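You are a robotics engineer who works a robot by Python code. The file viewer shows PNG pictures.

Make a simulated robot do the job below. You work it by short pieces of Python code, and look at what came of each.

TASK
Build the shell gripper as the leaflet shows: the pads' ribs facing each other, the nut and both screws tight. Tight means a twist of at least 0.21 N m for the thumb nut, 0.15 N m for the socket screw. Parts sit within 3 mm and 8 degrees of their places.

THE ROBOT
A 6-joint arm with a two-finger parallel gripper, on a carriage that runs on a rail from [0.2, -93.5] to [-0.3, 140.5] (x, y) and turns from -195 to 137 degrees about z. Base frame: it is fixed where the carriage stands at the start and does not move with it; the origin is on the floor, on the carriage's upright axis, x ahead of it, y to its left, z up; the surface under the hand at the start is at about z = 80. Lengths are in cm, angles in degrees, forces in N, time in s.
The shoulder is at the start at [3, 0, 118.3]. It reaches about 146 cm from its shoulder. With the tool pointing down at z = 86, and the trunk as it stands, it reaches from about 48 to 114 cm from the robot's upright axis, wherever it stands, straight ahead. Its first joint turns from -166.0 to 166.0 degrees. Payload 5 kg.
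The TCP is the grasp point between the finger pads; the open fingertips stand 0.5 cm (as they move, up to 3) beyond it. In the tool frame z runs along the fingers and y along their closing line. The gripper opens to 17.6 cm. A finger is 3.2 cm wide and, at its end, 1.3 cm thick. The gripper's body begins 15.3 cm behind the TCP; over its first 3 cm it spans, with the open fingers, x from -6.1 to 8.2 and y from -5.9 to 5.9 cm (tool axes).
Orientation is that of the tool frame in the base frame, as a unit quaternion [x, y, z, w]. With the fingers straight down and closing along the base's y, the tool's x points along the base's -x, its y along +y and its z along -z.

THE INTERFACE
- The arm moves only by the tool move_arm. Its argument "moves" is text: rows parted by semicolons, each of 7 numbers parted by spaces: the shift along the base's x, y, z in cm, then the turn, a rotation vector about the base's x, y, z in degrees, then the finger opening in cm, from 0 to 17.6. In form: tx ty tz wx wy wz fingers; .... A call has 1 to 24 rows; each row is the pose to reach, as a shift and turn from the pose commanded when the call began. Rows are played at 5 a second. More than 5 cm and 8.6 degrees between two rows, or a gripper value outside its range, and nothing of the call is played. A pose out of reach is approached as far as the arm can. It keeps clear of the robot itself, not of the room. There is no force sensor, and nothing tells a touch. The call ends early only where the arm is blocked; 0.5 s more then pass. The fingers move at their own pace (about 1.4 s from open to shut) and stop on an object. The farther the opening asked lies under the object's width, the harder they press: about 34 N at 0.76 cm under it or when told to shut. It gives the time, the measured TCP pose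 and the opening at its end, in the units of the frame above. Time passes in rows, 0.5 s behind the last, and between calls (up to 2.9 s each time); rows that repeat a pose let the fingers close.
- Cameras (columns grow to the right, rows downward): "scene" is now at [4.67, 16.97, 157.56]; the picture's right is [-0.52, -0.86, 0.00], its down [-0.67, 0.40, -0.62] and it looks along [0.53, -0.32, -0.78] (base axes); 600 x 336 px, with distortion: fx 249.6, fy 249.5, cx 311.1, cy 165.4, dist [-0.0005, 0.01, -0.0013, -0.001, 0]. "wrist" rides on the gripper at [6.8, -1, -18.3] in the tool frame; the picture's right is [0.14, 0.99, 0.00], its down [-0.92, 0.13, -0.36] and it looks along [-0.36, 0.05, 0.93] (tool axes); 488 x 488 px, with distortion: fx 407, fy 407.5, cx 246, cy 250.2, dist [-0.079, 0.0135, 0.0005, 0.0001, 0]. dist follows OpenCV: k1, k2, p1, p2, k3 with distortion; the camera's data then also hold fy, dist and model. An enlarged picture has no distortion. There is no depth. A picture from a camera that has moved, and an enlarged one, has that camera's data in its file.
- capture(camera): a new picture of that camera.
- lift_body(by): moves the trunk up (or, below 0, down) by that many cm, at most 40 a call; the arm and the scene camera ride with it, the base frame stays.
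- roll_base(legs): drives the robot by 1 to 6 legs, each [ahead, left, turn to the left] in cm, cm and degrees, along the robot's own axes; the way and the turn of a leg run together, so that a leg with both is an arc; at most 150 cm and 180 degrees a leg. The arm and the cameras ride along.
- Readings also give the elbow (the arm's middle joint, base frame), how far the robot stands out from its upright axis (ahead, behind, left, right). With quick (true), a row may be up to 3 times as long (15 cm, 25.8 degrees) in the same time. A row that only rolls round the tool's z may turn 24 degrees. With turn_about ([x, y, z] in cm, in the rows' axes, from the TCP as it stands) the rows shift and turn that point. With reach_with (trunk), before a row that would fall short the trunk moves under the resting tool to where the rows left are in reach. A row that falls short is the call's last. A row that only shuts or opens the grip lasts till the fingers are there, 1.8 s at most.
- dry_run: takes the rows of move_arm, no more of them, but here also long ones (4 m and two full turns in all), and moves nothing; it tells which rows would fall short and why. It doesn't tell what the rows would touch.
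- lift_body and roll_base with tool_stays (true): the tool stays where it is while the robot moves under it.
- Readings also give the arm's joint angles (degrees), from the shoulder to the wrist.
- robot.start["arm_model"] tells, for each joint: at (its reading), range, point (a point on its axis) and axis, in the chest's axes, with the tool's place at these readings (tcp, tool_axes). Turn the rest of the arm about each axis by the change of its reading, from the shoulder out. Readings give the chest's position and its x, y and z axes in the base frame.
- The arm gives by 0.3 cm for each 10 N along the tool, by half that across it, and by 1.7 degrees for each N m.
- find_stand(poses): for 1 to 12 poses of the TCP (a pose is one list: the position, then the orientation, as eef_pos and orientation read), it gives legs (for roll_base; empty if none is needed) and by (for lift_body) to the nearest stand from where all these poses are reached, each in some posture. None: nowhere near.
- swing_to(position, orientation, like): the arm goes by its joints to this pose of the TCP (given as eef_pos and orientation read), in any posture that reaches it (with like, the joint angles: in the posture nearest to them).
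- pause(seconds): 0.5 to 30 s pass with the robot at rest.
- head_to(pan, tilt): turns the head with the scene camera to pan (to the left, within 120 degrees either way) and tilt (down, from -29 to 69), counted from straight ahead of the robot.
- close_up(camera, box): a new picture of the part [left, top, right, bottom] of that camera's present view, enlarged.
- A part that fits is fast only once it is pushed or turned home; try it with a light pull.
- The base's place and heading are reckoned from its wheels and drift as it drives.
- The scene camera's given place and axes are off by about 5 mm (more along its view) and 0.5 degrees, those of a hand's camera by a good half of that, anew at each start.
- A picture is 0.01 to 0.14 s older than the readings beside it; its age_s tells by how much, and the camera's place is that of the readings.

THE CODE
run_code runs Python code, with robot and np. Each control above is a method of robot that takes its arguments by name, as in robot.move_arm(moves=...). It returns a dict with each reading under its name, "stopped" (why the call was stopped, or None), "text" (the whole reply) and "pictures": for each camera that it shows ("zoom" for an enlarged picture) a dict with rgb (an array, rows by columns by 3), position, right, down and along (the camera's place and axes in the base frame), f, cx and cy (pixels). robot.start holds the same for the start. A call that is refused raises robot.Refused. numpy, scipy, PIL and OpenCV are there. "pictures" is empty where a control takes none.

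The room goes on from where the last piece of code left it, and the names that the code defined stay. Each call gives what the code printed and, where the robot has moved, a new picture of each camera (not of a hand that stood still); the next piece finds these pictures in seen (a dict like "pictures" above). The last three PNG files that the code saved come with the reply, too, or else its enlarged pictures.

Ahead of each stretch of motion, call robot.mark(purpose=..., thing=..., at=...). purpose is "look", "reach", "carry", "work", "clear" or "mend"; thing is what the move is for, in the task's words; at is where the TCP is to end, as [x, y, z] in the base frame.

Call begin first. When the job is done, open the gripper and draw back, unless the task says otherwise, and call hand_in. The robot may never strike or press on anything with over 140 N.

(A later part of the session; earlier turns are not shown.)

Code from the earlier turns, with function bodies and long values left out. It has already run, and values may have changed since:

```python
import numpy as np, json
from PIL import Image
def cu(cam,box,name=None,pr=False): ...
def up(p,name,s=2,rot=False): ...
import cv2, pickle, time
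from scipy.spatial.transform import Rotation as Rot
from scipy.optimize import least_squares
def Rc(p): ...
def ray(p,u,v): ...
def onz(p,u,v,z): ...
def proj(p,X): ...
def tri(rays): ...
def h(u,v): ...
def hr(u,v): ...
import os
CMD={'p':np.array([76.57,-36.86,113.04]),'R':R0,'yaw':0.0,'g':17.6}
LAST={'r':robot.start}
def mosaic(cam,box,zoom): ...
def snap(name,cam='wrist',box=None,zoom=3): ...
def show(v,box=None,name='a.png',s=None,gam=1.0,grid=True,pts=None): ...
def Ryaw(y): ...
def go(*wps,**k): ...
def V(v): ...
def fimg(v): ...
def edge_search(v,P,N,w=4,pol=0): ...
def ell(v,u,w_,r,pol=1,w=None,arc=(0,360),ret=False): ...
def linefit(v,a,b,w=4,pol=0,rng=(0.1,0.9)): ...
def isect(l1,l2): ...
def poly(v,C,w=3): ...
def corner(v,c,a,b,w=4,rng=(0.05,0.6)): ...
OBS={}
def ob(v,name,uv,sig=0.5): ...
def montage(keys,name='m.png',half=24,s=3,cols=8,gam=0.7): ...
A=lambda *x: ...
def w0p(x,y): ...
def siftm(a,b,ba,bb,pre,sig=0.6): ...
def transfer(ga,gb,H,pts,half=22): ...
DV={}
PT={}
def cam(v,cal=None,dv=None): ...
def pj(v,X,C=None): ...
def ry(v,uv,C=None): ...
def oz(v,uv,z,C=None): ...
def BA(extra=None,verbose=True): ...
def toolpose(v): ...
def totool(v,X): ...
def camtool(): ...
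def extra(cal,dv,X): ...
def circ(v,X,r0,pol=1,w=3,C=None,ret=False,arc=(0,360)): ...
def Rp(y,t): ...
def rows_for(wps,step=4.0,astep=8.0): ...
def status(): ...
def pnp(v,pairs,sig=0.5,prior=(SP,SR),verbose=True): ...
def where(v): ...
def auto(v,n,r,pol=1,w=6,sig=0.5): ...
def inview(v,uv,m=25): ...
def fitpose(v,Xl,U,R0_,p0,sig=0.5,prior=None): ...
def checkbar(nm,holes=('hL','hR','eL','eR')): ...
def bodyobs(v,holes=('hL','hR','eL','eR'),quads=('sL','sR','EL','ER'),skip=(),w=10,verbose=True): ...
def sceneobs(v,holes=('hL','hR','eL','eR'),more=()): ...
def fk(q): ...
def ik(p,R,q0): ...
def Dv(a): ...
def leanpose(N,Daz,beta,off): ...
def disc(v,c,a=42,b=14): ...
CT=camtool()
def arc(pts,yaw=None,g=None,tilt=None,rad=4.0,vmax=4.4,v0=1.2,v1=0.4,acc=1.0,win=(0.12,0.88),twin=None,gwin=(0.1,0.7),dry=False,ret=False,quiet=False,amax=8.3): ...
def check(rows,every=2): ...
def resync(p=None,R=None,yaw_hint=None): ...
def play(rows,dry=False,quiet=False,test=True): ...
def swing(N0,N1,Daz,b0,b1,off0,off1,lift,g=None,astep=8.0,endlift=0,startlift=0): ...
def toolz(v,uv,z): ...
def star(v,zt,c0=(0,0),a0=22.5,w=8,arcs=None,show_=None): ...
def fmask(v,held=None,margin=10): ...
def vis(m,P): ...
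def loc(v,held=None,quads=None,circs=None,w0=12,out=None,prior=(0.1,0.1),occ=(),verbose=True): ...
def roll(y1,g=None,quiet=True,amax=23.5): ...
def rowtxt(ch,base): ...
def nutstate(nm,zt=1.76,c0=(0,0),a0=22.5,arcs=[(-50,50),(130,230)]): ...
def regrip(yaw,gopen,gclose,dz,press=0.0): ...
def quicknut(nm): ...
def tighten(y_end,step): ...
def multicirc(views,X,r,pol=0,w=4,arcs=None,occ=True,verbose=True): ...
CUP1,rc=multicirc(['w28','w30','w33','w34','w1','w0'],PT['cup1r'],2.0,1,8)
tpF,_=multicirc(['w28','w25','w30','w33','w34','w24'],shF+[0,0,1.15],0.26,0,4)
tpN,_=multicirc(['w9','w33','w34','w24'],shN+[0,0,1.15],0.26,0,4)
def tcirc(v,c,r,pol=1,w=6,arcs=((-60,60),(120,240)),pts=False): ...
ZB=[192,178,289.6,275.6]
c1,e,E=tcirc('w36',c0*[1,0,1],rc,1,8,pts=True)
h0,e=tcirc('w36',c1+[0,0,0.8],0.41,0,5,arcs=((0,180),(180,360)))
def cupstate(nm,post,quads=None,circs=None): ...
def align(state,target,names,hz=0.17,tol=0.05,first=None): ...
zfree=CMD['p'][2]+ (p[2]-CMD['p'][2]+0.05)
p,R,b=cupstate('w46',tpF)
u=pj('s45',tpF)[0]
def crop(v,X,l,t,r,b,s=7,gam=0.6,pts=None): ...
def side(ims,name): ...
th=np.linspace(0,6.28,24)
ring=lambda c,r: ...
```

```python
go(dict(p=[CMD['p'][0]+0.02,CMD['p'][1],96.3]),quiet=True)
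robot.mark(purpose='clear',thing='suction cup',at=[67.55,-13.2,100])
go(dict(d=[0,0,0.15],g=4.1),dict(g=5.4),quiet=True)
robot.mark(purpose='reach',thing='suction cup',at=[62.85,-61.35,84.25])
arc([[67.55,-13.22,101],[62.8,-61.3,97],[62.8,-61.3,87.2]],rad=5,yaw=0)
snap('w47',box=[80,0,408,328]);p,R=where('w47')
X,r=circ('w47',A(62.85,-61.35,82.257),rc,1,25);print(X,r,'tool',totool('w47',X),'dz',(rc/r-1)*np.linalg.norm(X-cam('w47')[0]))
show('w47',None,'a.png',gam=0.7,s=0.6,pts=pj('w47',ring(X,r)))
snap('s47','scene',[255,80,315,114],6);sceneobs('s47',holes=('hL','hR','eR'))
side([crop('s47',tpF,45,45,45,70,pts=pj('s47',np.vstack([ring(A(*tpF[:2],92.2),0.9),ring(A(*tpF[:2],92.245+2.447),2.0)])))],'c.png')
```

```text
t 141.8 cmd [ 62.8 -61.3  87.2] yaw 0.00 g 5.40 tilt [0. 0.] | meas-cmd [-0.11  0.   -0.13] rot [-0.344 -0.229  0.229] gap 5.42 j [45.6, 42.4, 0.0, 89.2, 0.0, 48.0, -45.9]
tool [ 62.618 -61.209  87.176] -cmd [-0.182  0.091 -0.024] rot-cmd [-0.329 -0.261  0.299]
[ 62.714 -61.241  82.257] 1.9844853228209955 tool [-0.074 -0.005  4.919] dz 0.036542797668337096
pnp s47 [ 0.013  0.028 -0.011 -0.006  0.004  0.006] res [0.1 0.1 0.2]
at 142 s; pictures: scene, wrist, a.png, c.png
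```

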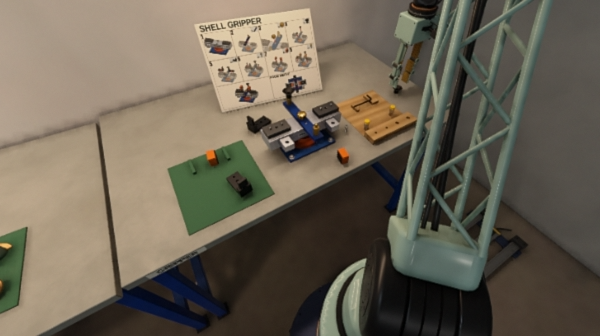

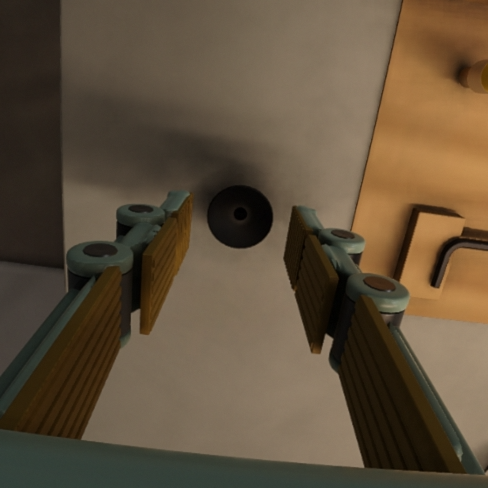

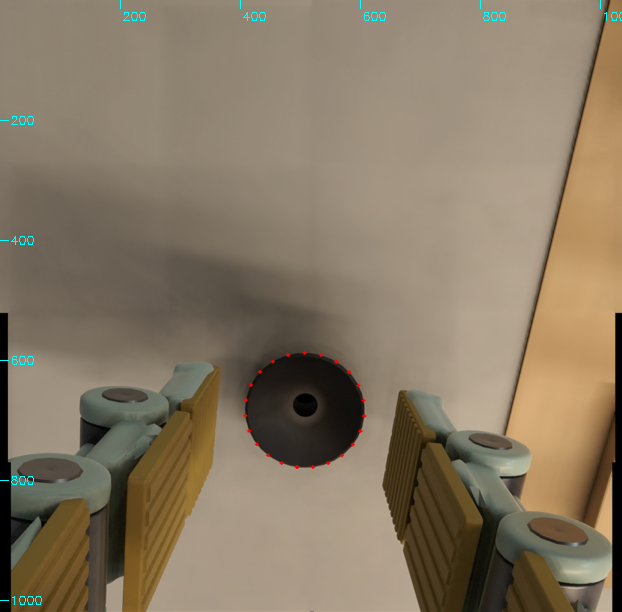

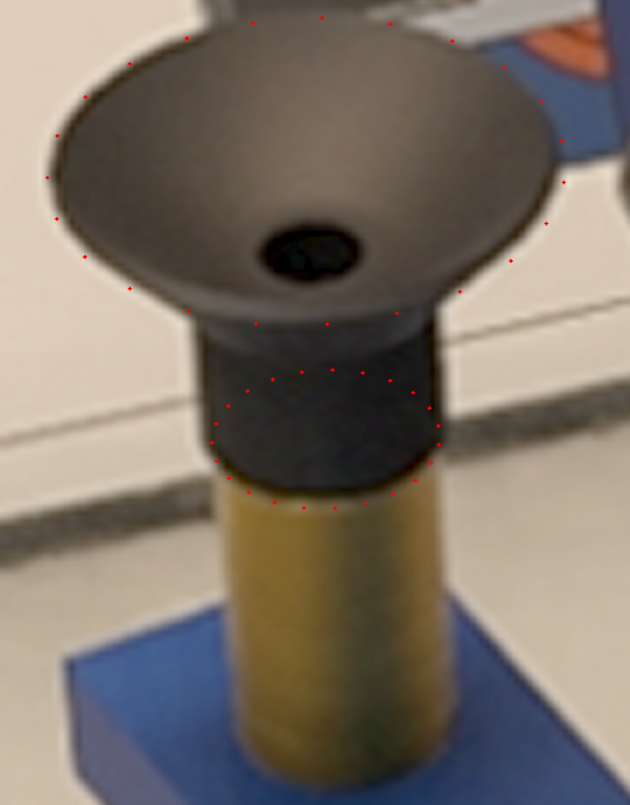

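```python
go(dict(d=[0.09,0.0,-1.0]),dict(d=[0,0,-1.95],step=0.65),quiet=True)
snap('w48a',box=ZB,zoom=5);c0,e=tcirc('w48a',(0,0,2.0),rc,1,15);print('open',c0,e)
assert abs(c0[1])<0.4 and abs(c0[0])<0.5 and abs(c0[2]-2)<0.4
go(dict(d=CMD['R'].apply([0,c0[1],0]),g=4.3),dict(g=3.1))
snap('w48',box=ZB,zoom=5);c1n,e=tcirc('w48',c0*[1,0,1],rc,1,8);print('shut',c1n,e)
h0=h0+(c1n-c1);c1=c1n
assert LAST['r']['finger_gap']>3.6
robot.mark(purpose='carry',thing='suction cup',at=[50.6,-13.35,96.6])
arc([[62.85,-61.3,97],[52,-24,101],[50.6+c1[0],-13.3,100.5],[50.6+c1[0],-13.3,98.4]],rad=6)
CUPH=[((c1[0]-2.1,c1[0]+2.1),(-2,2),(1.8,2.2)),((c1[0]-1,c1[0]+1),(-1,1),(2,4.4))]
p,R,b=cupstate('w49',tpN)
```

```text
open [-0.089  0.047  2.016] 0.21276843350605326
t 144.3 cmd [ 62.89  -61.253  84.25 ] yaw 0.00 g 3.10 tilt [0. 0.] | meas-cmd [-0.29  -0.077  0.05 ] rot [-0.458 -0.458  0.115] gap 3.91 j [45.6, 44.0, 0.0, 90.2, -0.1, 45.3, -45.9]
shut [-0.102 -0.011  1.99 ] 0.21100479754765977
t 148.5 cmd [ 50.498 -13.3    98.4  ] yaw 0.00 g 3.10 tilt [0. 0.] | meas-cmd [ 0.162 -0.17   0.07 ] rot [-0.229 -0.344  0.115] gap 3.91 j [15.4, 11.2, 0.0, 131.2, -0.3, 37.2, -15.5]
loc w49 [ 0.008  0.08  -0.094 -0.078  0.002  0.001] n 116 med 0.12 in 0.99
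tool [ 50.667 -13.443  98.402] -cmd [ 0.169 -0.143  0.002] rot-cmd [-0.245 -0.415  0.178]
rim in tool [-0.106 -0.012  1.996] res 0.28 tilt [ 0.122 -0.867] 0.07 bottom-post tip [ 0.215 -0.122  0.624]
at 148 s; pictures: scene, wrist, b.png, a.png
```

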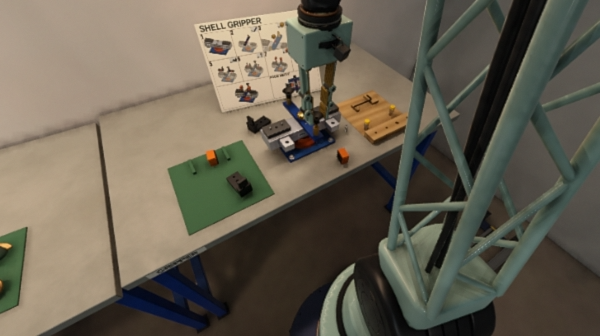

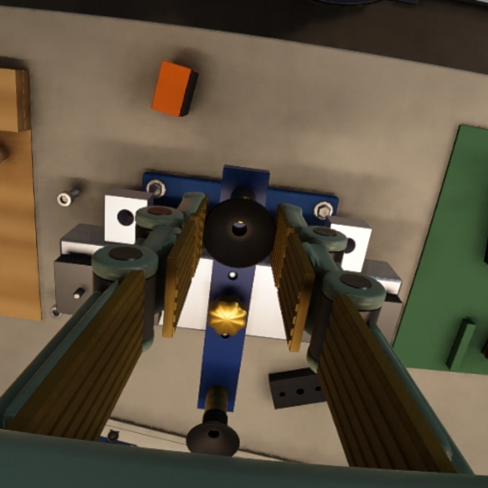

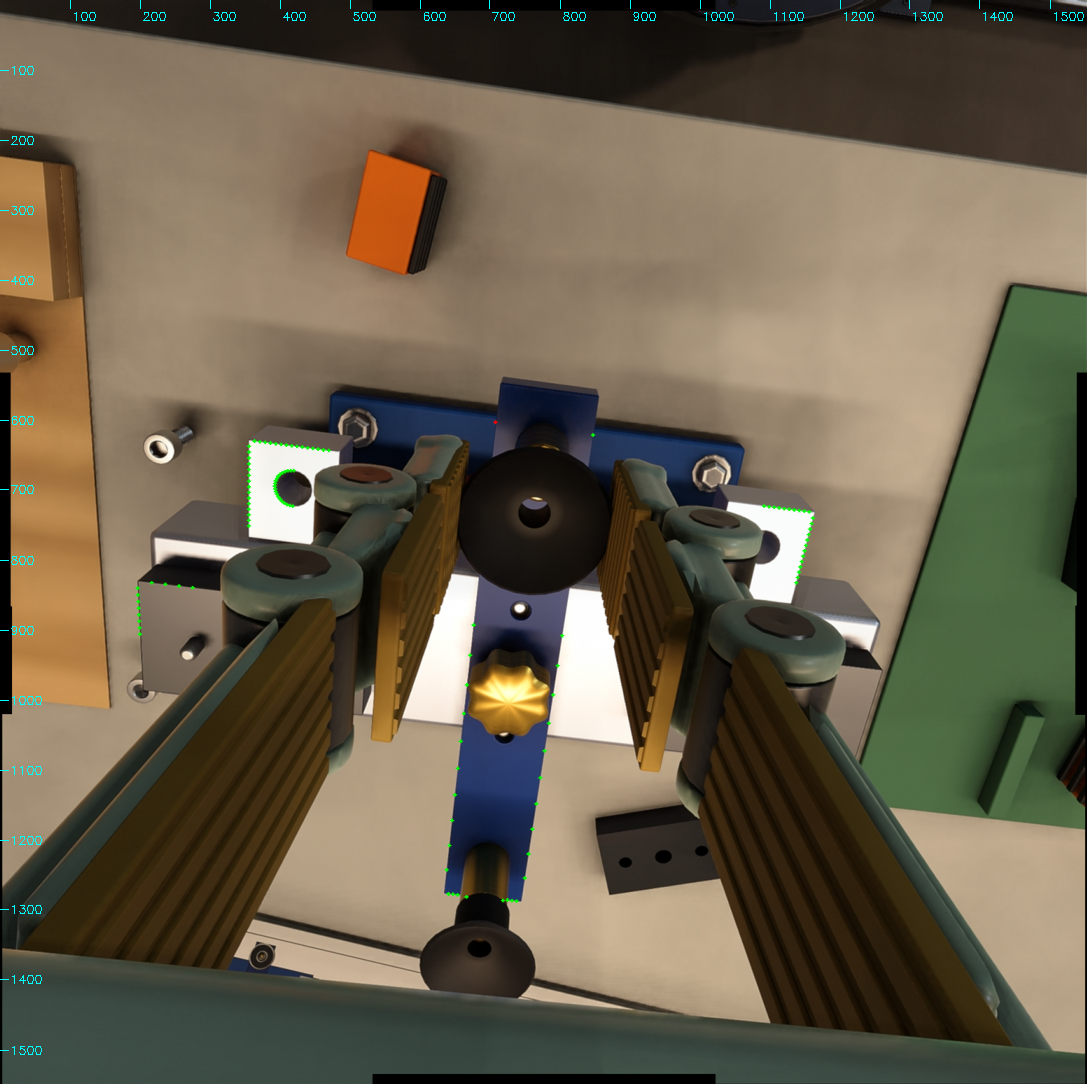

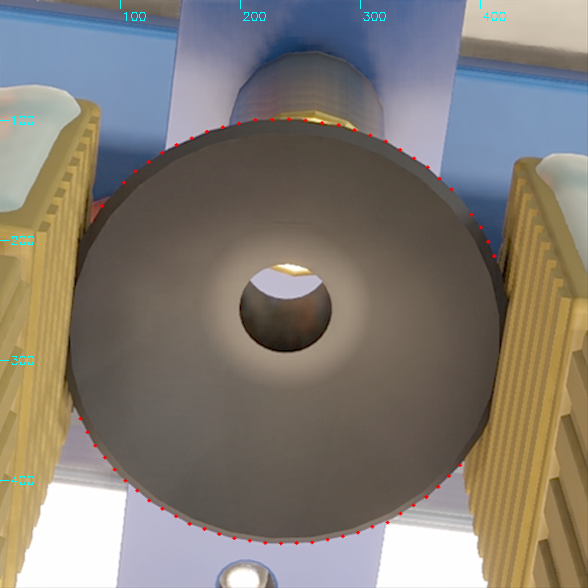

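```python
def corr(d): 
    d=np.array(d,float);n=np.hypot(*d[:2]);return d[:2]*(max(n-0.04,n*0.5)/max(n,1e-9))
d=tpN-b;go(dict(d=[*corr(d),d[2]+0.22]),quiet=True)
p,R,b=cupstate('w50',tpN);d=tpN-b
if np.hypot(*d[:2])<0.11:
    robot.mark(purpose='work',thing='suction cup',at=[50.5,-13.35,96.6])
    go(dict(d=[*corr(d),d[2]+0.03]),dict(d=[0,0,-0.65],n=3),quiet=True)
    p,R,b=cupstate('w51',tpN);d=tpN-b
    if d[2]>0.45:
        go(dict(d=[0,0,d[2]-1.12-0.55],n=3))
        p,R,b=cupstate('w52',tpN)
os.remove('b.png')
```

```text
loc w50 [-0.098 -0.073  0.047 -0.046 -0.033 -0.057] n 112 med 0.15 in 0.96
tool [ 50.407 -13.257  97.982] -cmd [ 0.089 -0.059 -0.014] rot-cmd [-0.472 -0.488  0.153]
rim in tool [-0.103 -0.01   1.989] res 0.24 tilt [-0.11  -0.953] 0.10 bottom-post tip [-0.042  0.048  0.21 ]
loc w51 [-0.035  0.045  0.013 -0.047  0.009  0.062] n 116 med 0.20 in 0.85
tool [ 50.289 -13.269  97.827] -cmd [-0.05  -0.047  0.661] rot-cmd [-0.494 -0.502  0.139]
rim in tool [-0.093 -0.011  1.959] res 0.24 tilt [-0.479 -0.958] 0.08 bottom-post tip [-0.17   0.034  0.086]
at 150 s; pictures: scene, wrist, a.png
```

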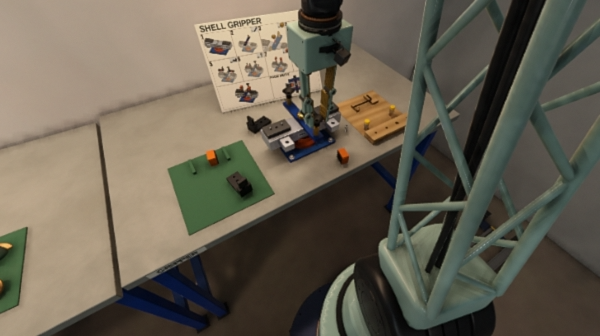

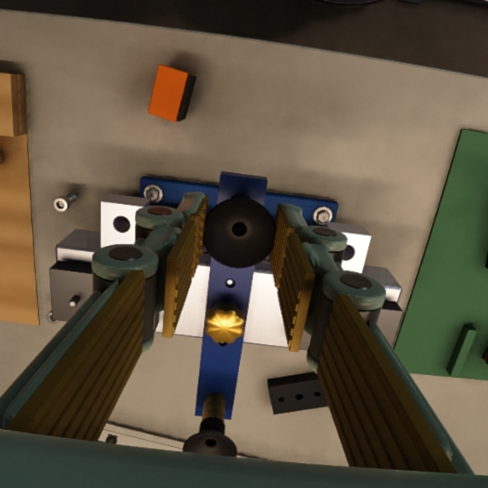

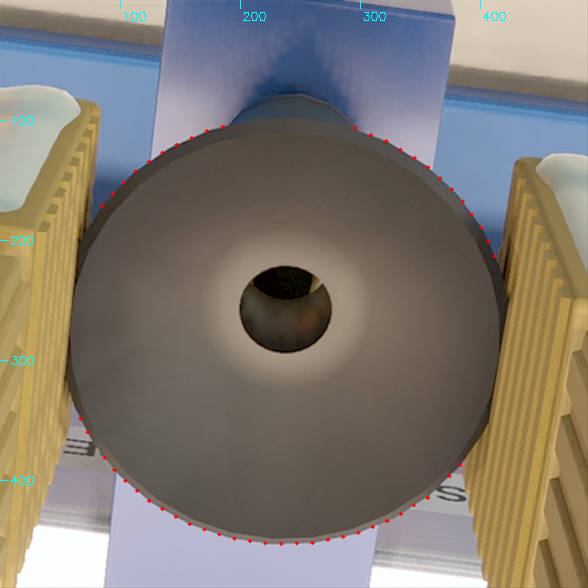

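```python
robot.mark(purpose='mend',thing='suction cup',at=[50.45,-13.3,97.9])
go(dict(d=[0.03,0,0.7]),dict(d=[0.06,0,0.04]),quiet=True)
p,R,b=cupstate('w52',tpN);os.remove('b.png');status()
```

```text
loc w52 [-0.046  0.128 -0.022 -0.154 -0.021 -0.081] n 104 med 0.13 in 1.00
tool [ 50.354 -13.324  97.953] -cmd [-0.075 -0.102  0.047] rot-cmd [-0.425 -0.441  0.174]
rim in tool [-0.093 -0.011  1.959] res 0.22 tilt [-0.468 -0.972] 0.08 bottom-post tip [-0.109 -0.016  0.212]
t 150.6 cmd [ 50.429 -13.222  97.906] yaw 0.00 g 3.10 tilt [0. 0.] | meas-cmd [-0.079 -0.118  0.004] rot [-0.344 -0.115  0.115] gap 3.91 j [15.3, 11.3, 0.0, 131.9, -0.6, 36.5, -15.2]
at 151 s; pictures: scene, wrist, a.png
```

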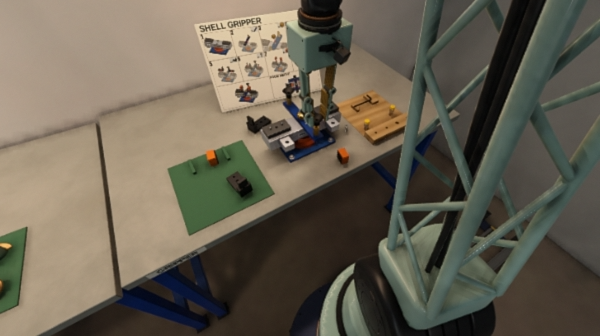

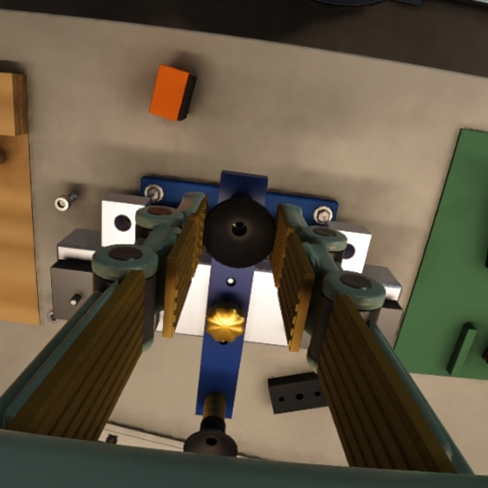

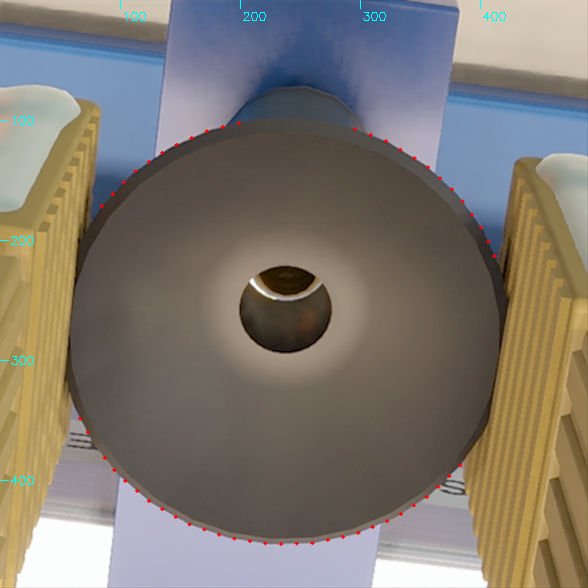

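```python
robot.mark(purpose='work',thing='suction cup',at=[50.5,-13.3,96.6])
go(dict(d=[0.11,0.01,-0.05]),dict(n=1),dict(d=[0,0,-0.45],n=3),quiet=True)
p,R,b=cupstate('w53',tpN);d=tpN-b
if d[2]>0.18:
    go(dict(d=[0,0,d[2]-1.12-0.6],n=4))
    p,R,b=cupstate('w54',tpN)
os.remove('b.png')
```

```text
loc w53 [-0.137 -0.015 -0.076 -0.064 -0.045 -0.038] n 118 med 0.15 in 0.98
tool [ 50.451 -13.239  97.483] -cmd [-0.088 -0.027  0.077] rot-cmd [-0.585 -0.711  0.146]
rim in tool [-0.092 -0.013  1.953] res 0.18 tilt [-0.513 -0.934] 0.06 bottom-post tip [ 0.008  0.054 -0.252]
t 152.9 cmd [ 50.539 -13.212  95.939] yaw 0.00 g 3.10 tilt [0. 0.] | meas-cmd [-0.009 -0.138  0.761] rot [-0.229 -0.344  0.229] gap 3.91 j [15.3, 12.4, 0.0, 132.6, -0.3, 34.6, -15.5]
loc w54 [-0.065  0.013 -0.08  -0.052 -0.017 -0.115] n 135 med 0.13 in 0.99
tool [ 50.487 -13.298  96.753] -cmd [-0.053 -0.086  0.814] rot-cmd [-0.307 -0.657  0.216]
rim in tool [-0.093 -0.013  1.951] res 0.18 tilt [-0.574 -0.896] 0.12 bottom-post tip [ 0.04   0.017 -0.981]
at 153 s; pictures: scene, wrist, a.png
```

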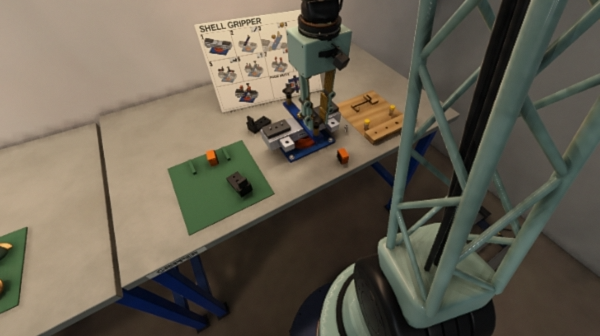

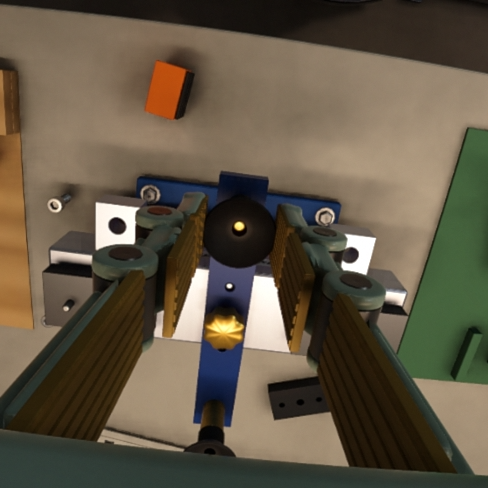

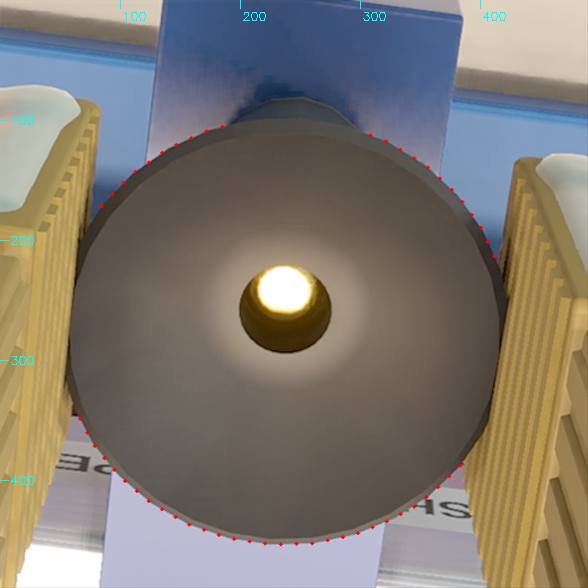

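```python
go(dict(d=[0,0,-0.65],n=2))
p,R,b=cupstate('w55',tpN);os.remove('b.png')
snap('s55','scene',[285,100,345,134],6);sceneobs('s55',holes=('hL','eL'))
side([crop('s55',tpN,45,45,45,70,pts=pj('s55',np.vstack([ring(A(*tpN[:2],92.2),0.9),ring(A(*tpN[:2],89.52),0.9)]))),crop('s47',tpN,45,45,45,70,pts=pj('s47',np.vstack([ring(A(*tpN[:2],92.2),0.9),ring(A(*tpN[:2],89.52),0.9)])))],'c.png')
```

```text
t 153.6 cmd [ 50.539 -13.212  95.289] yaw 0.00 g 3.10 tilt [0. 0.] | meas-cmd [-0.089  0.012  1.151] rot [-0.573 -0.802  0.229] gap 3.86 j [15.2, 12.5, 0.0, 132.8, -0.7, 33.9, -15.0]
loc w55 [-0.008  0.134 -0.051 -0.015  0.022 -0.121] n 130 med 0.13 in 0.97
tool [ 50.519 -13.33   96.468] -cmd [-0.02  -0.118  1.18 ] rot-cmd [-0.592 -0.749  0.249]
rim in tool [-0.113 -0.009  1.723] res 0.29 tilt [ 0.14  -0.064] 0.07 bottom-post tip [ 0.097 -0.03  -1.037]
pnp s55 [-0.08   0.107  0.021 -0.029 -0.022 -0.032] res [1645.9    3. ]
at 154 s; pictures: scene, wrist, a.png, c.png
```

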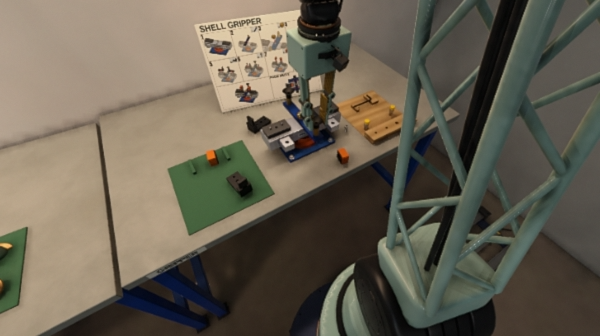

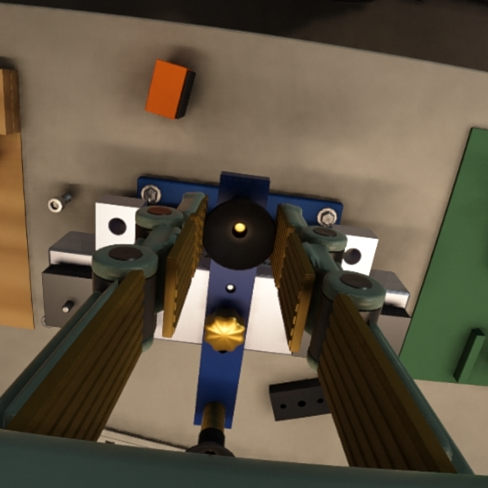

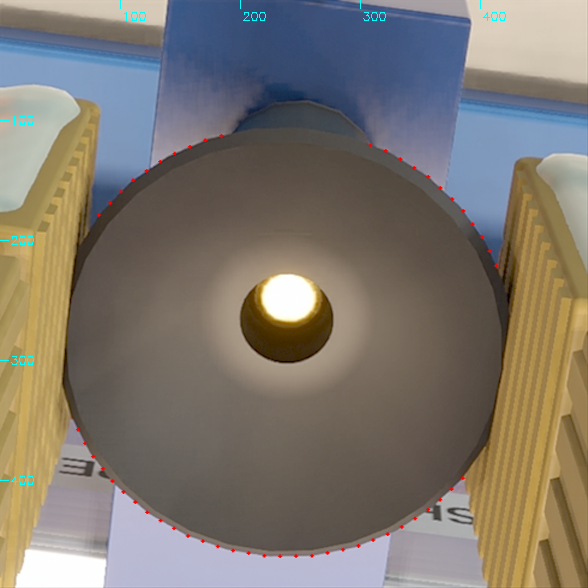

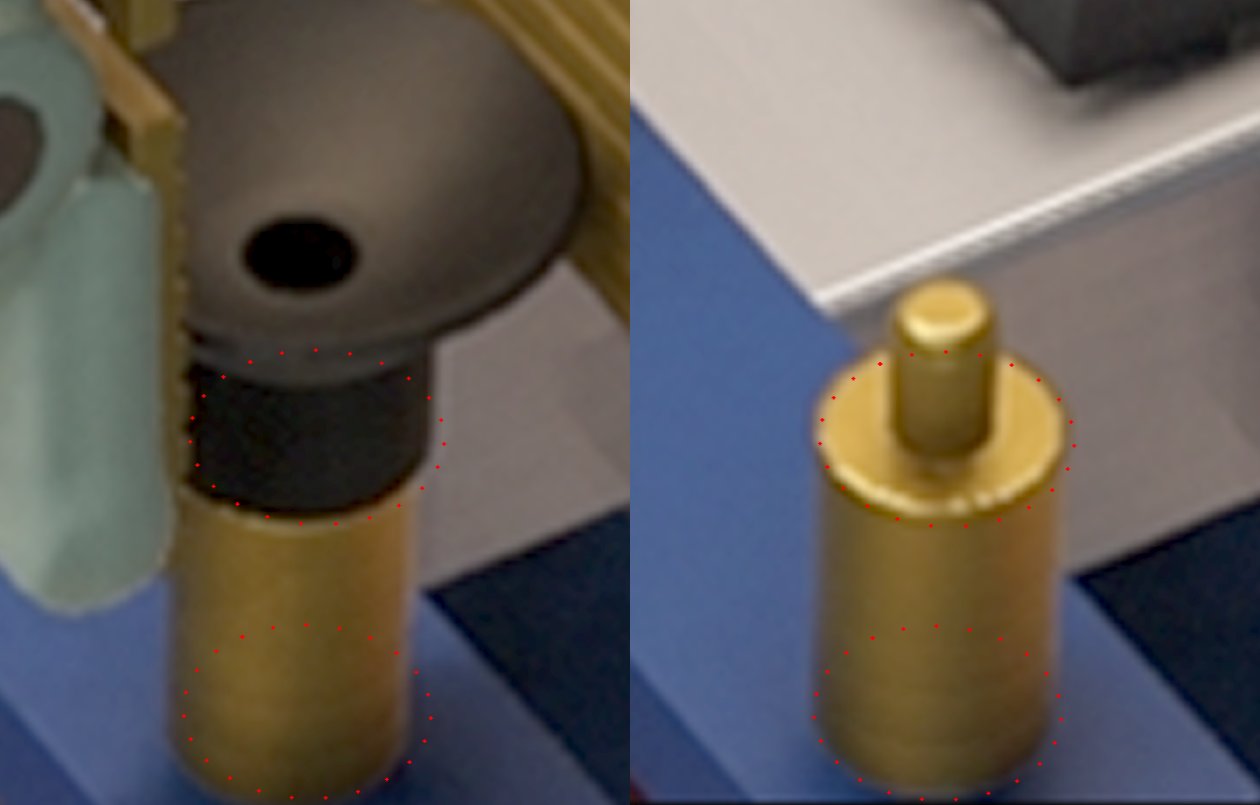

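```python
print(PT['jA1'],PT['jA2'])
show('w2',[1070,380,1390,700],'a.png',s=3,gam=0.6)
u=pj('w15f',PT['jA1'])[0];show('w15f',[u[0]-190,u[1]-190,u[0]+280,u[1]+160],'b.png',s=2.2,gam=0.55)
show('w24',[20,200,340,620],'c.png',s=2.4,gam=0.55)
```

```text
[52.436 12.998 81.607] [54.401 13.372 81.606]
at 154 s; pictures: a.png, b.png, c.png
```

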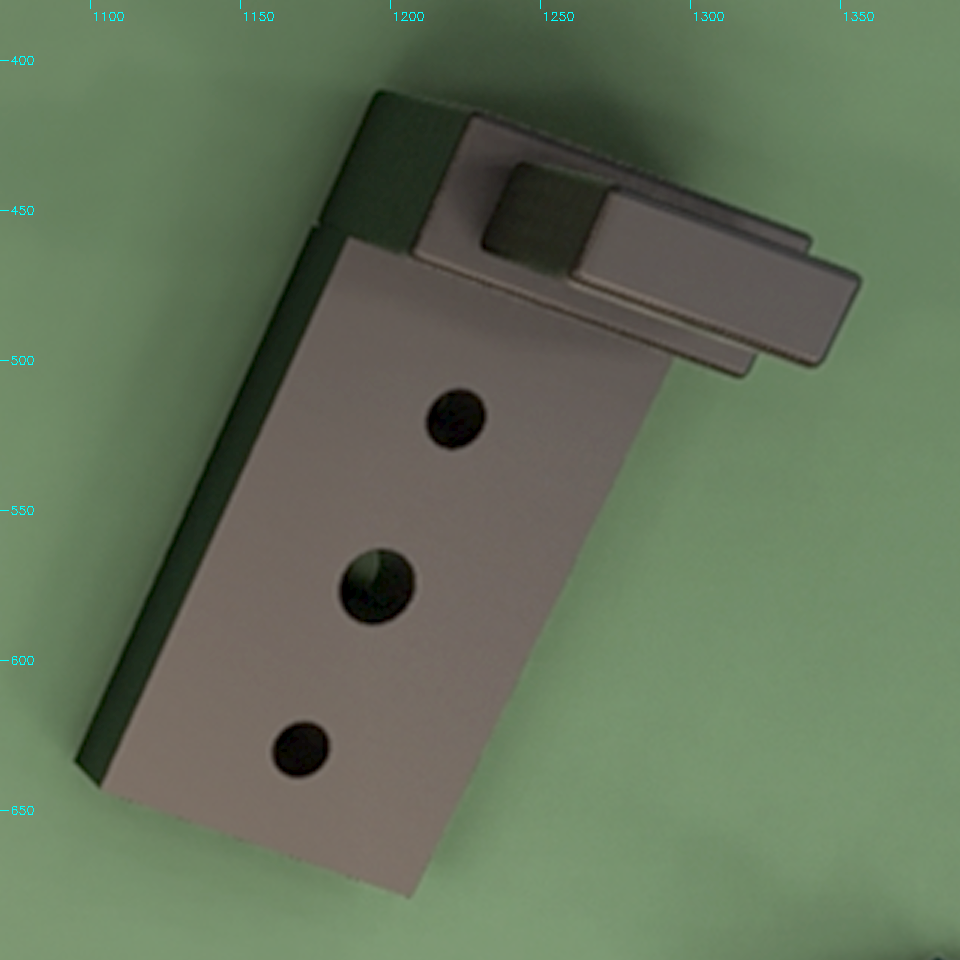

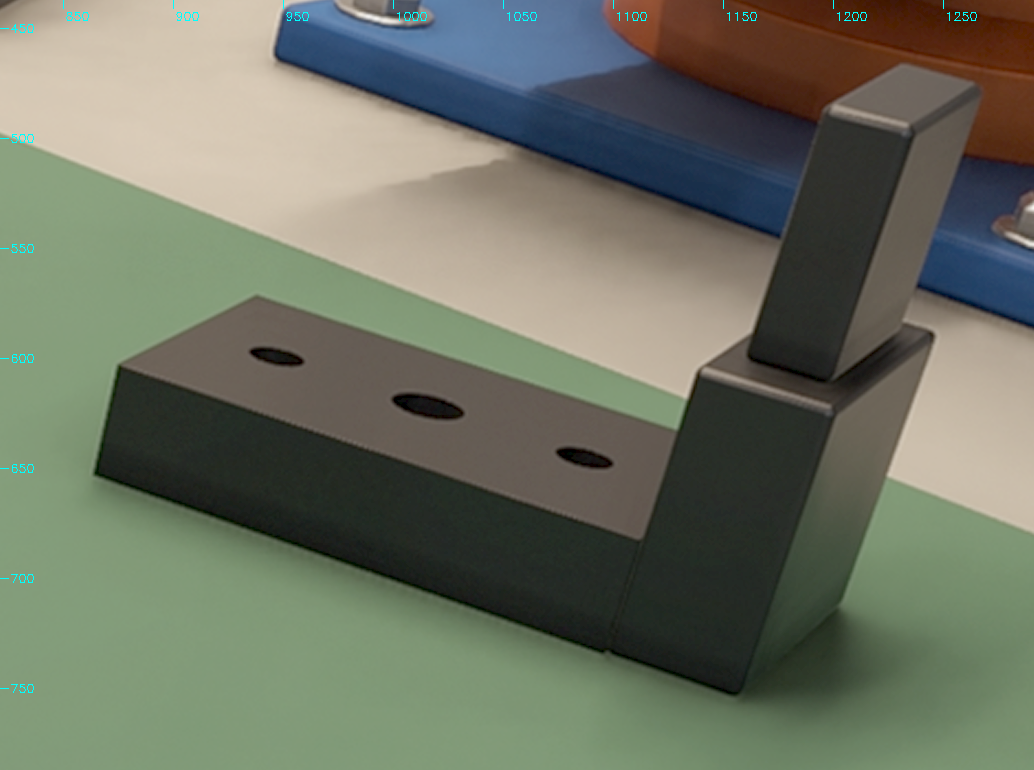

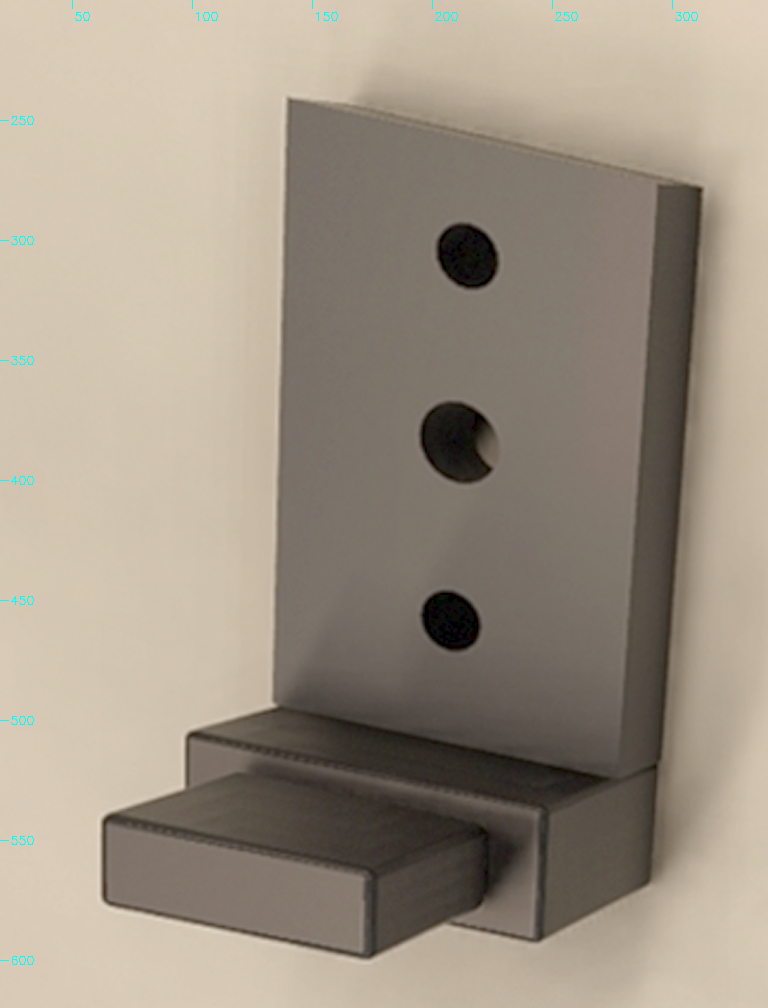

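```python
DV['w15f']=DV['w15'];u=pj('w15f',PT['jA1'],cam('w15f',None,{}))[0];ob15=A(int(u[0]-190),int(u[1]-190))
pk=[]
def add(v,j,org,s,L):
    for key,uv in L: pk.append((v,j,key,np.array(org)+np.array(uv)/s))
add('w2','A',(1070,380),3,[('u0 +W 0',(100,787)),('u0 -W 0',(410,897)),('u0 +W -T',(75,762)),('u1 +W 0',(348,237)),('u1 +W H1',(411,254)),('u2 +W H1',(473,113)),('u2 -W H1',(812,236)),('u1 -W H1',(745,378)),('u2 +W -T',(378,90)),('t1 +Wt H2',(571,276)),('t2 +Wt H2',(610,187)),('t2 -Wt H2',(862,277)),('t1 -Wt H2',(819,367)),('t1 +Wt H1',(481,247)),('t2 +Wt H1',(519,162)),('p 0 0',(456,419)),('0 0 0',(377,586)),('-p 0 0',(301,749))])
add('w15f','A',ob15,2.2,[('u0 -W 0',(119,366)),('u0 +W 0',(257,295)),('u0 -W -T',(95,474)),('u1 -W 0',(643,540)),('u1 -W -T',(607,652)),('u2 -W -T',(738,694)),('u2 +W -T',(841,606)),('u1 -W H1',(697,369)),('u2 -W H1',(834,411)),('u2 +W H1',(936,333)),('t1 -Wt H1',(749,357)),('t2 -Wt H1',(832,380)),('t1 -Wt H2',(826,106)),('t2 -Wt H2',(914,132)),('t2 +Wt H2',(981,84)),('t1 +Wt H2',(900,63)),('p 0 0',(584,458)),('0 0 0',(428,406)),('-p 0 0',(276,356))])
add('w24','B',(20,200),2.4,[('u0 -W 0',(288,97)),('u0 +W 0',(657,183)),('u0 +W -T',(703,187)),('u1 -W 0',(274,705)),('u1 +W 0',(618,778)),('u1 -W H1',(186,733)),('u1 +W H1',(548,807)),('u2 +W H1',(543,941)),('u2 +W -T',(651,881)),('t1 -Wt H2',(102,817)),('t1 +Wt H2',(375,870)),('t2 +Wt H2',(374,959)),('t2 -Wt H2',(102,904)),('-p 0 0',(467,256)),('0 0 0',(460,442)),('p 0 0',(451,620))])
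add('s0','B',(0,0),1,[('p 0 0',OBS[('s0','jB0')][0]),('0 0 0',OBS[('s0','jB1')][0]),('-p 0 0',OBS[('s0','jB2')][0])])
add('s0','A',(0,0),1,[('0 0 0',OBS[('s0','jA1')][0]),('-p 0 0',OBS[('s0','jA2')][0])])
JN=['u0','u1','u2','W','T','H1','t1','t2','Wt','H2','p']
x0=np.r_[[-3.4,3.4,5,1.8,1.4,2,3.7,4.7,1.3,5,2],[52.44,13,81.6,190.8],[73,-5,81.2,105],np.zeros(3)]
def Rz_(a): return Rot.from_euler('z',a,degrees=True).as_matrix()
def res(x):
    d=dict(zip(JN,x));P={'A':x[11:15],'B':x[15:19]};r=[x[19:22]/0.1]
    for v,j,key,uv in pk:
        X=P[j][:3]+Rz_(P[j][3])@np.array([eval(t,{},d) for t in key.split()],float)
        if v=='w15f': X=X+x[19:22]
        r.append((pj(v,X)[0]-uv)/0.8)
    return np.concatenate(r)
f=least_squares(res,x0,loss='soft_l1');J=dict(zip(JN,f.x));print({k:round(v,3) for k,v in J.items()});JA=f.x[11:15];JB=f.x[15:19];print(JA,JB,f.x[19:],np.abs(f.fun).mean(),np.abs(f.fun).max())
for n,uv in dict(pR1=(577,411),pR2=(480,398),pL1=(920,457),pL2=(1015,469)).items():
    X=oz('w1',A(*uv)/.75,90.7);X,r=multicirc(['w1','w5','w37','w9'] ,X,0.19,0,3)
```

```text
{'u0': np.float64(-3.175), 'u1': np.float64(3.411), 'u2': np.float64(4.948), 'W': np.float64(1.978), 'T': np.float64(1.354), 'H1': np.float64(1.984), 't1': np.float64(3.73), 't2': np.float64(4.648), 'Wt': np.float64(1.356), 'H2': np.float64(4.762), 'p': np.float64(1.993)}
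[ 52.434  12.998  81.604 190.805] [ 73.405  -4.091  81.119 108.961] [-0.013 -0.045 -0.008] 0.7038056891739605 4.786509896404141
circle [ 59.186 -20.573  90.712] r 0.162 [('w1', 60, 0.35), ('w5', 57, 0.29), ('w37', 52, 0.26), ('w9', 55, 0.23)]
circle [ 59.196 -24.552  90.69 ] r 0.178 [('w1', 60, 0.3), ('w5', 52, 0.52), ('w37', 55, 0.45), ('w9', 50, 0.76)]
circle [59.109 -6.157 90.694] r 0.190 [('w1', 60, 0.42), ('w5', 51, 0.12), ('w37', 49, 0.18), ('w9', 49, 0.2)]
circle [59.095 -2.162 90.709] r 0.192 [('w1', 57, 0.32), ('w5', 53, 0.31), ('w37', 51, 0.17), ('w9', 53, 0.32)]
at 154 s; pictures: none, as the robot has not moved
```

```python
robot.mark(purpose='clear',thing='suction cup',at=[50.5,-13.3,100])
go(dict(d=[0,0,1.0],n=2),dict(g=4.1,d=[0,0,0.15]),dict(g=5.6),quiet=True)
UG=1.2
def jawgrasp(Jp): return Jp[:3]+Rz_(Jp[3])@A(UG,0,0)
G=jawgrasp(JA);print(G)
robot.mark(purpose='reach',thing='jaw',at=[G[0],G[1],83.4])
arc([[50.55,-13.22,101],[G[0],G[1],97],[G[0],G[1],86.0]],yaw=JA[3]-180,rad=5)
def jawedges():
    W_=J['W'];Wt=J['Wt']
    S=[((J['u0'],-W_,0),(J['u0'],W_,0)),((J['u0'],W_,0),(1.8,W_,0)),((J['u0'],-W_,0),(1.8,-W_,0))]
    C=[(J['t1'],-Wt,J['H2']),(J['t2'],-Wt,J['H2']),(J['t2'],Wt,J['H2']),(J['t1'],Wt,J['H2'])]
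    return S,[(C[i],C[(i+1)%4]) for i in range(4)]
def modelfit(v,circles,segs,p0,R0_,w0=10,prior=(9,9,9,1,1,9),C=None,out=None,mask=None,verbose=True,box=None):
    th=np.linspace(0,2*np.pi,40,endpoint=False);Xs=[];Ts=[];K=[]
    for c,r in circles: Xs.append(np.array(c)+r*np.c_[np.cos(th),np.sin(th),0*th]);Ts.append(np.c_[-np.sin(th),np.cos(th),0*th]);K+=[0]*40
    for a,b in segs:
        a,b=np.array(a,float),np.array(b,float);n=int(np.clip(np.linalg.norm(b-a)*8,8,30));t=np.linspace(0.08,0.92,n)[:,None];Xs.append(a+(b-a)*t);Ts.append(np.tile((b-a)/np.linalg.norm(b-a),(n,1)));K+=[1]*n
    X=np.vstack(Xs);T=np.vstack(Ts);K=np.array(K);x=np.zeros(6);m=fmask(v,margin=5) if mask is None else mask
    Wd=lambda x,X:X@(Rot.from_rotvec(np.radians(x[3:])).as_matrix()@R0_).T+p0+x[:3]
    for w,use in((w0,0),(w0/2,0),(3.5,1),(2.5,1),(2,1)):
        P=pj(v,Wd(x,X),C);Tt=pj(v,Wd(x,X+T*0.01),C)-P;N=np.c_[Tt[:,1],-Tt[:,0]];N/=np.linalg.norm(N,axis=1)[:,None];ok=vis(m,P)
        if not use and (ok&(K==0)).sum()>30: ok&=K==0
        E,s=edge_search(v,P[ok],N[ok],w);g=s>1.0;E=E[g];Xo=X[ok][g];No=N[ok][g];fs=max(0.5,w/5)
        def res(d):
            e=((pj(v,Wd(d,Xo),C)-E)*No).sum(1)/fs;return np.r_[np.sign(e)*np.sqrt(np.log1p(e*e))*0.5,d/np.array(prior)]
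        x=least_squares(res,x+1e-4).x
    e=((pj(v,Wd(x,Xo),C)-E)*No).sum(1)
    if verbose: print('fit',x,'n',len(e),'med %.2f in %.2f'%(np.median(np.abs(e)),(np.abs(e)<1).mean()))
    if out:
        l,t=E.min(0)-60;r,b=E.max(0)+60;show(v,box or [l,t,r,b],out,gam=0.6,s=750/max(r-l,b-t),pts=[(*p_,255,0,0) if abs(x_)>1 else (*p_,0,255,0) for p_,x_ in zip(E,e)])
    return p0+x[:3],Rot.from_rotvec(np.radians(x[3:])).as_matrix()@R0_
JC=[((0,0,0),0.44),((-J['p'],0,0),0.34),((J['p'],0,0),0.34)]
S,TT=jawedges()
snap('w56');p,R=where('w56')
pj_,Rj=modelfit('w56',JC[:2],S,JA[:3],Rz_(JA[3]),w0=12,prior=(9,9,0.15,0.2,0.2,9),out='a.png')
print('grasp pt in tool',totool('w56',pj_+Rj@A(UG,0,0)),'yaw',np.degrees(np.arctan2(Rj[1,0],Rj[0,0])))
```

```text
[51.255 12.773 81.604]
t 158.2 cmd [51.255 12.773 86.   ] yaw 10.81 g 5.60 tilt [0. 0.] | meas-cmd [-0.005 -0.013 -0.17 ] rot [-0.082 -0.353  0.217] gap 5.64 j [-15.1, 22.6, 0.0, 136.9, -0.3, 20.2, 4.2]
tool [51.277 12.755 85.852] -cmd [ 0.022 -0.018 -0.148] rot-cmd [ 0.013 -0.36   0.147]
fit [-0.026 -0.038  0.127  0.03   0.02  -0.137] n 120 med 0.07 in 1.00
grasp pt in tool [ 0.076 -0.003  4.12 ] yaw -169.33153113075764
at 158 s; pictures: scene, wrist, a.png
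```

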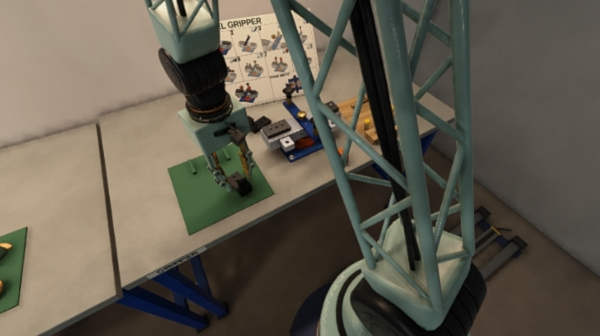

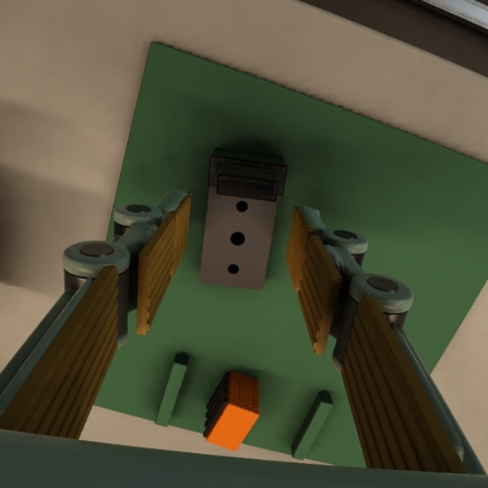

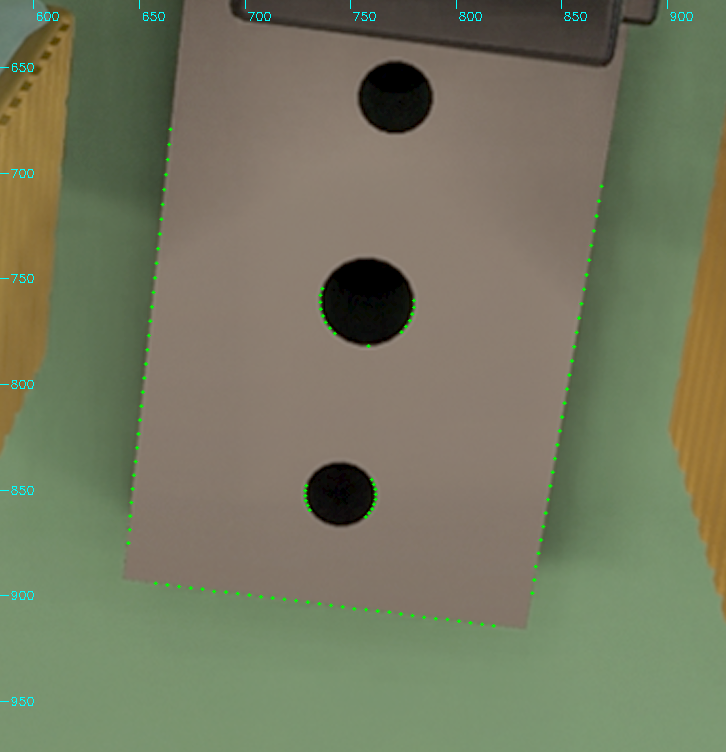

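```python
_fm=fmask
def fmask(v,held=None,margin=10):
    v=V(v);g=v['gap'];m=np.zeros(v['rgb'].shape[:2],np.uint8)
    def add(P): cv2.fillConvexPoly(m,cv2.convexHull(np.round(pj(v,np.array(P),CT)).astype(np.int32)),1)
    box=lambda xs,ys,zs:[(x,y,z) for x in xs for y in ys for z in zs]
    th=np.linspace(0,6.28,16)
    for s in(-1,1):
        add(box((-1.6,1.6),(s*g/2,s*(g/2+1.4)),(-6.5,3)))
        for zc,r in((-2.15,1.15),(-6.9,1.25)): add([(x,s*(g/2+1.65)+r*np.cos(t),zc+r*np.sin(t)) for x in(-1.9,1.9) for t in th])
        add(box((-1.7,1.7),(s*(g/2+0.3),s*(g/2+2.6)),(-7,))+box((-1.7,1.7),(s*2.3,s*5),(-14,)))
    vv=(np.arange(m.shape[0])-v['cy'])/v['f'];m[vv>0.45]=1
    if held is not None:
        for hb in held: add(box(*hb))
    bl=v['rgb'].max(2)==0;bl[20:-20,20:-20]=False;m[bl]=1
    return cv2.dilate(m,np.ones((2*margin+1,)*2,np.uint8))
go(dict(d=[-0.07,-0.01,-0.9],tilt=[0,0.2]),dict(d=[0,0,-1.42],step=0.5),dict(g=4.4),dict(g=3.0))
assert 3.7<LAST['r']['finger_gap']<4.15
JBOX=[160,130,323,330]
def jawintool(nm,sgn,z0=1.85,out='a.png',guess=None):
    """jaw pose in the tool frame; sgn=+1: upright toward tool +x"""
    R0_=np.array([[sgn,0,0],[0,-sgn,0],[0,0,-1.]]);p0=A(-sgn*UG,0,z0)
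    if guess is not None: p0,R0_=guess
    return modelfit(nm,JC,S+TT,p0,R0_,w0=10 if guess is None else 5,prior=(9,9,9,1,1,9),C=CT,out=out)
snap('w57',box=JBOX,zoom=4);JT=jawintool('w57',1);print(JT[0],(Rot.from_matrix(JT[1])*Rot.from_rotvec([np.pi,0,0])).as_rotvec(degrees=True))
```

```text
t 160.2 cmd [51.185 12.763 83.68 ] yaw 10.81 g 3.00 tilt [0.  0.2] | meas-cmd [-0.105  0.097 -0.02 ] rot [-0.081 -0.553  0.217] gap 3.99 j [-15.1, 24.7, 0.0, 137.9, -0.3, 17.2, 4.2]
fit [-0.121 -0.018  0.135 -0.257  0.533 -0.046] n 229 med 0.25 in 0.94
[-1.321 -0.018  1.985] [-0.257  0.533 -0.046]
at 160 s; pictures: scene, wrist, a.png
```

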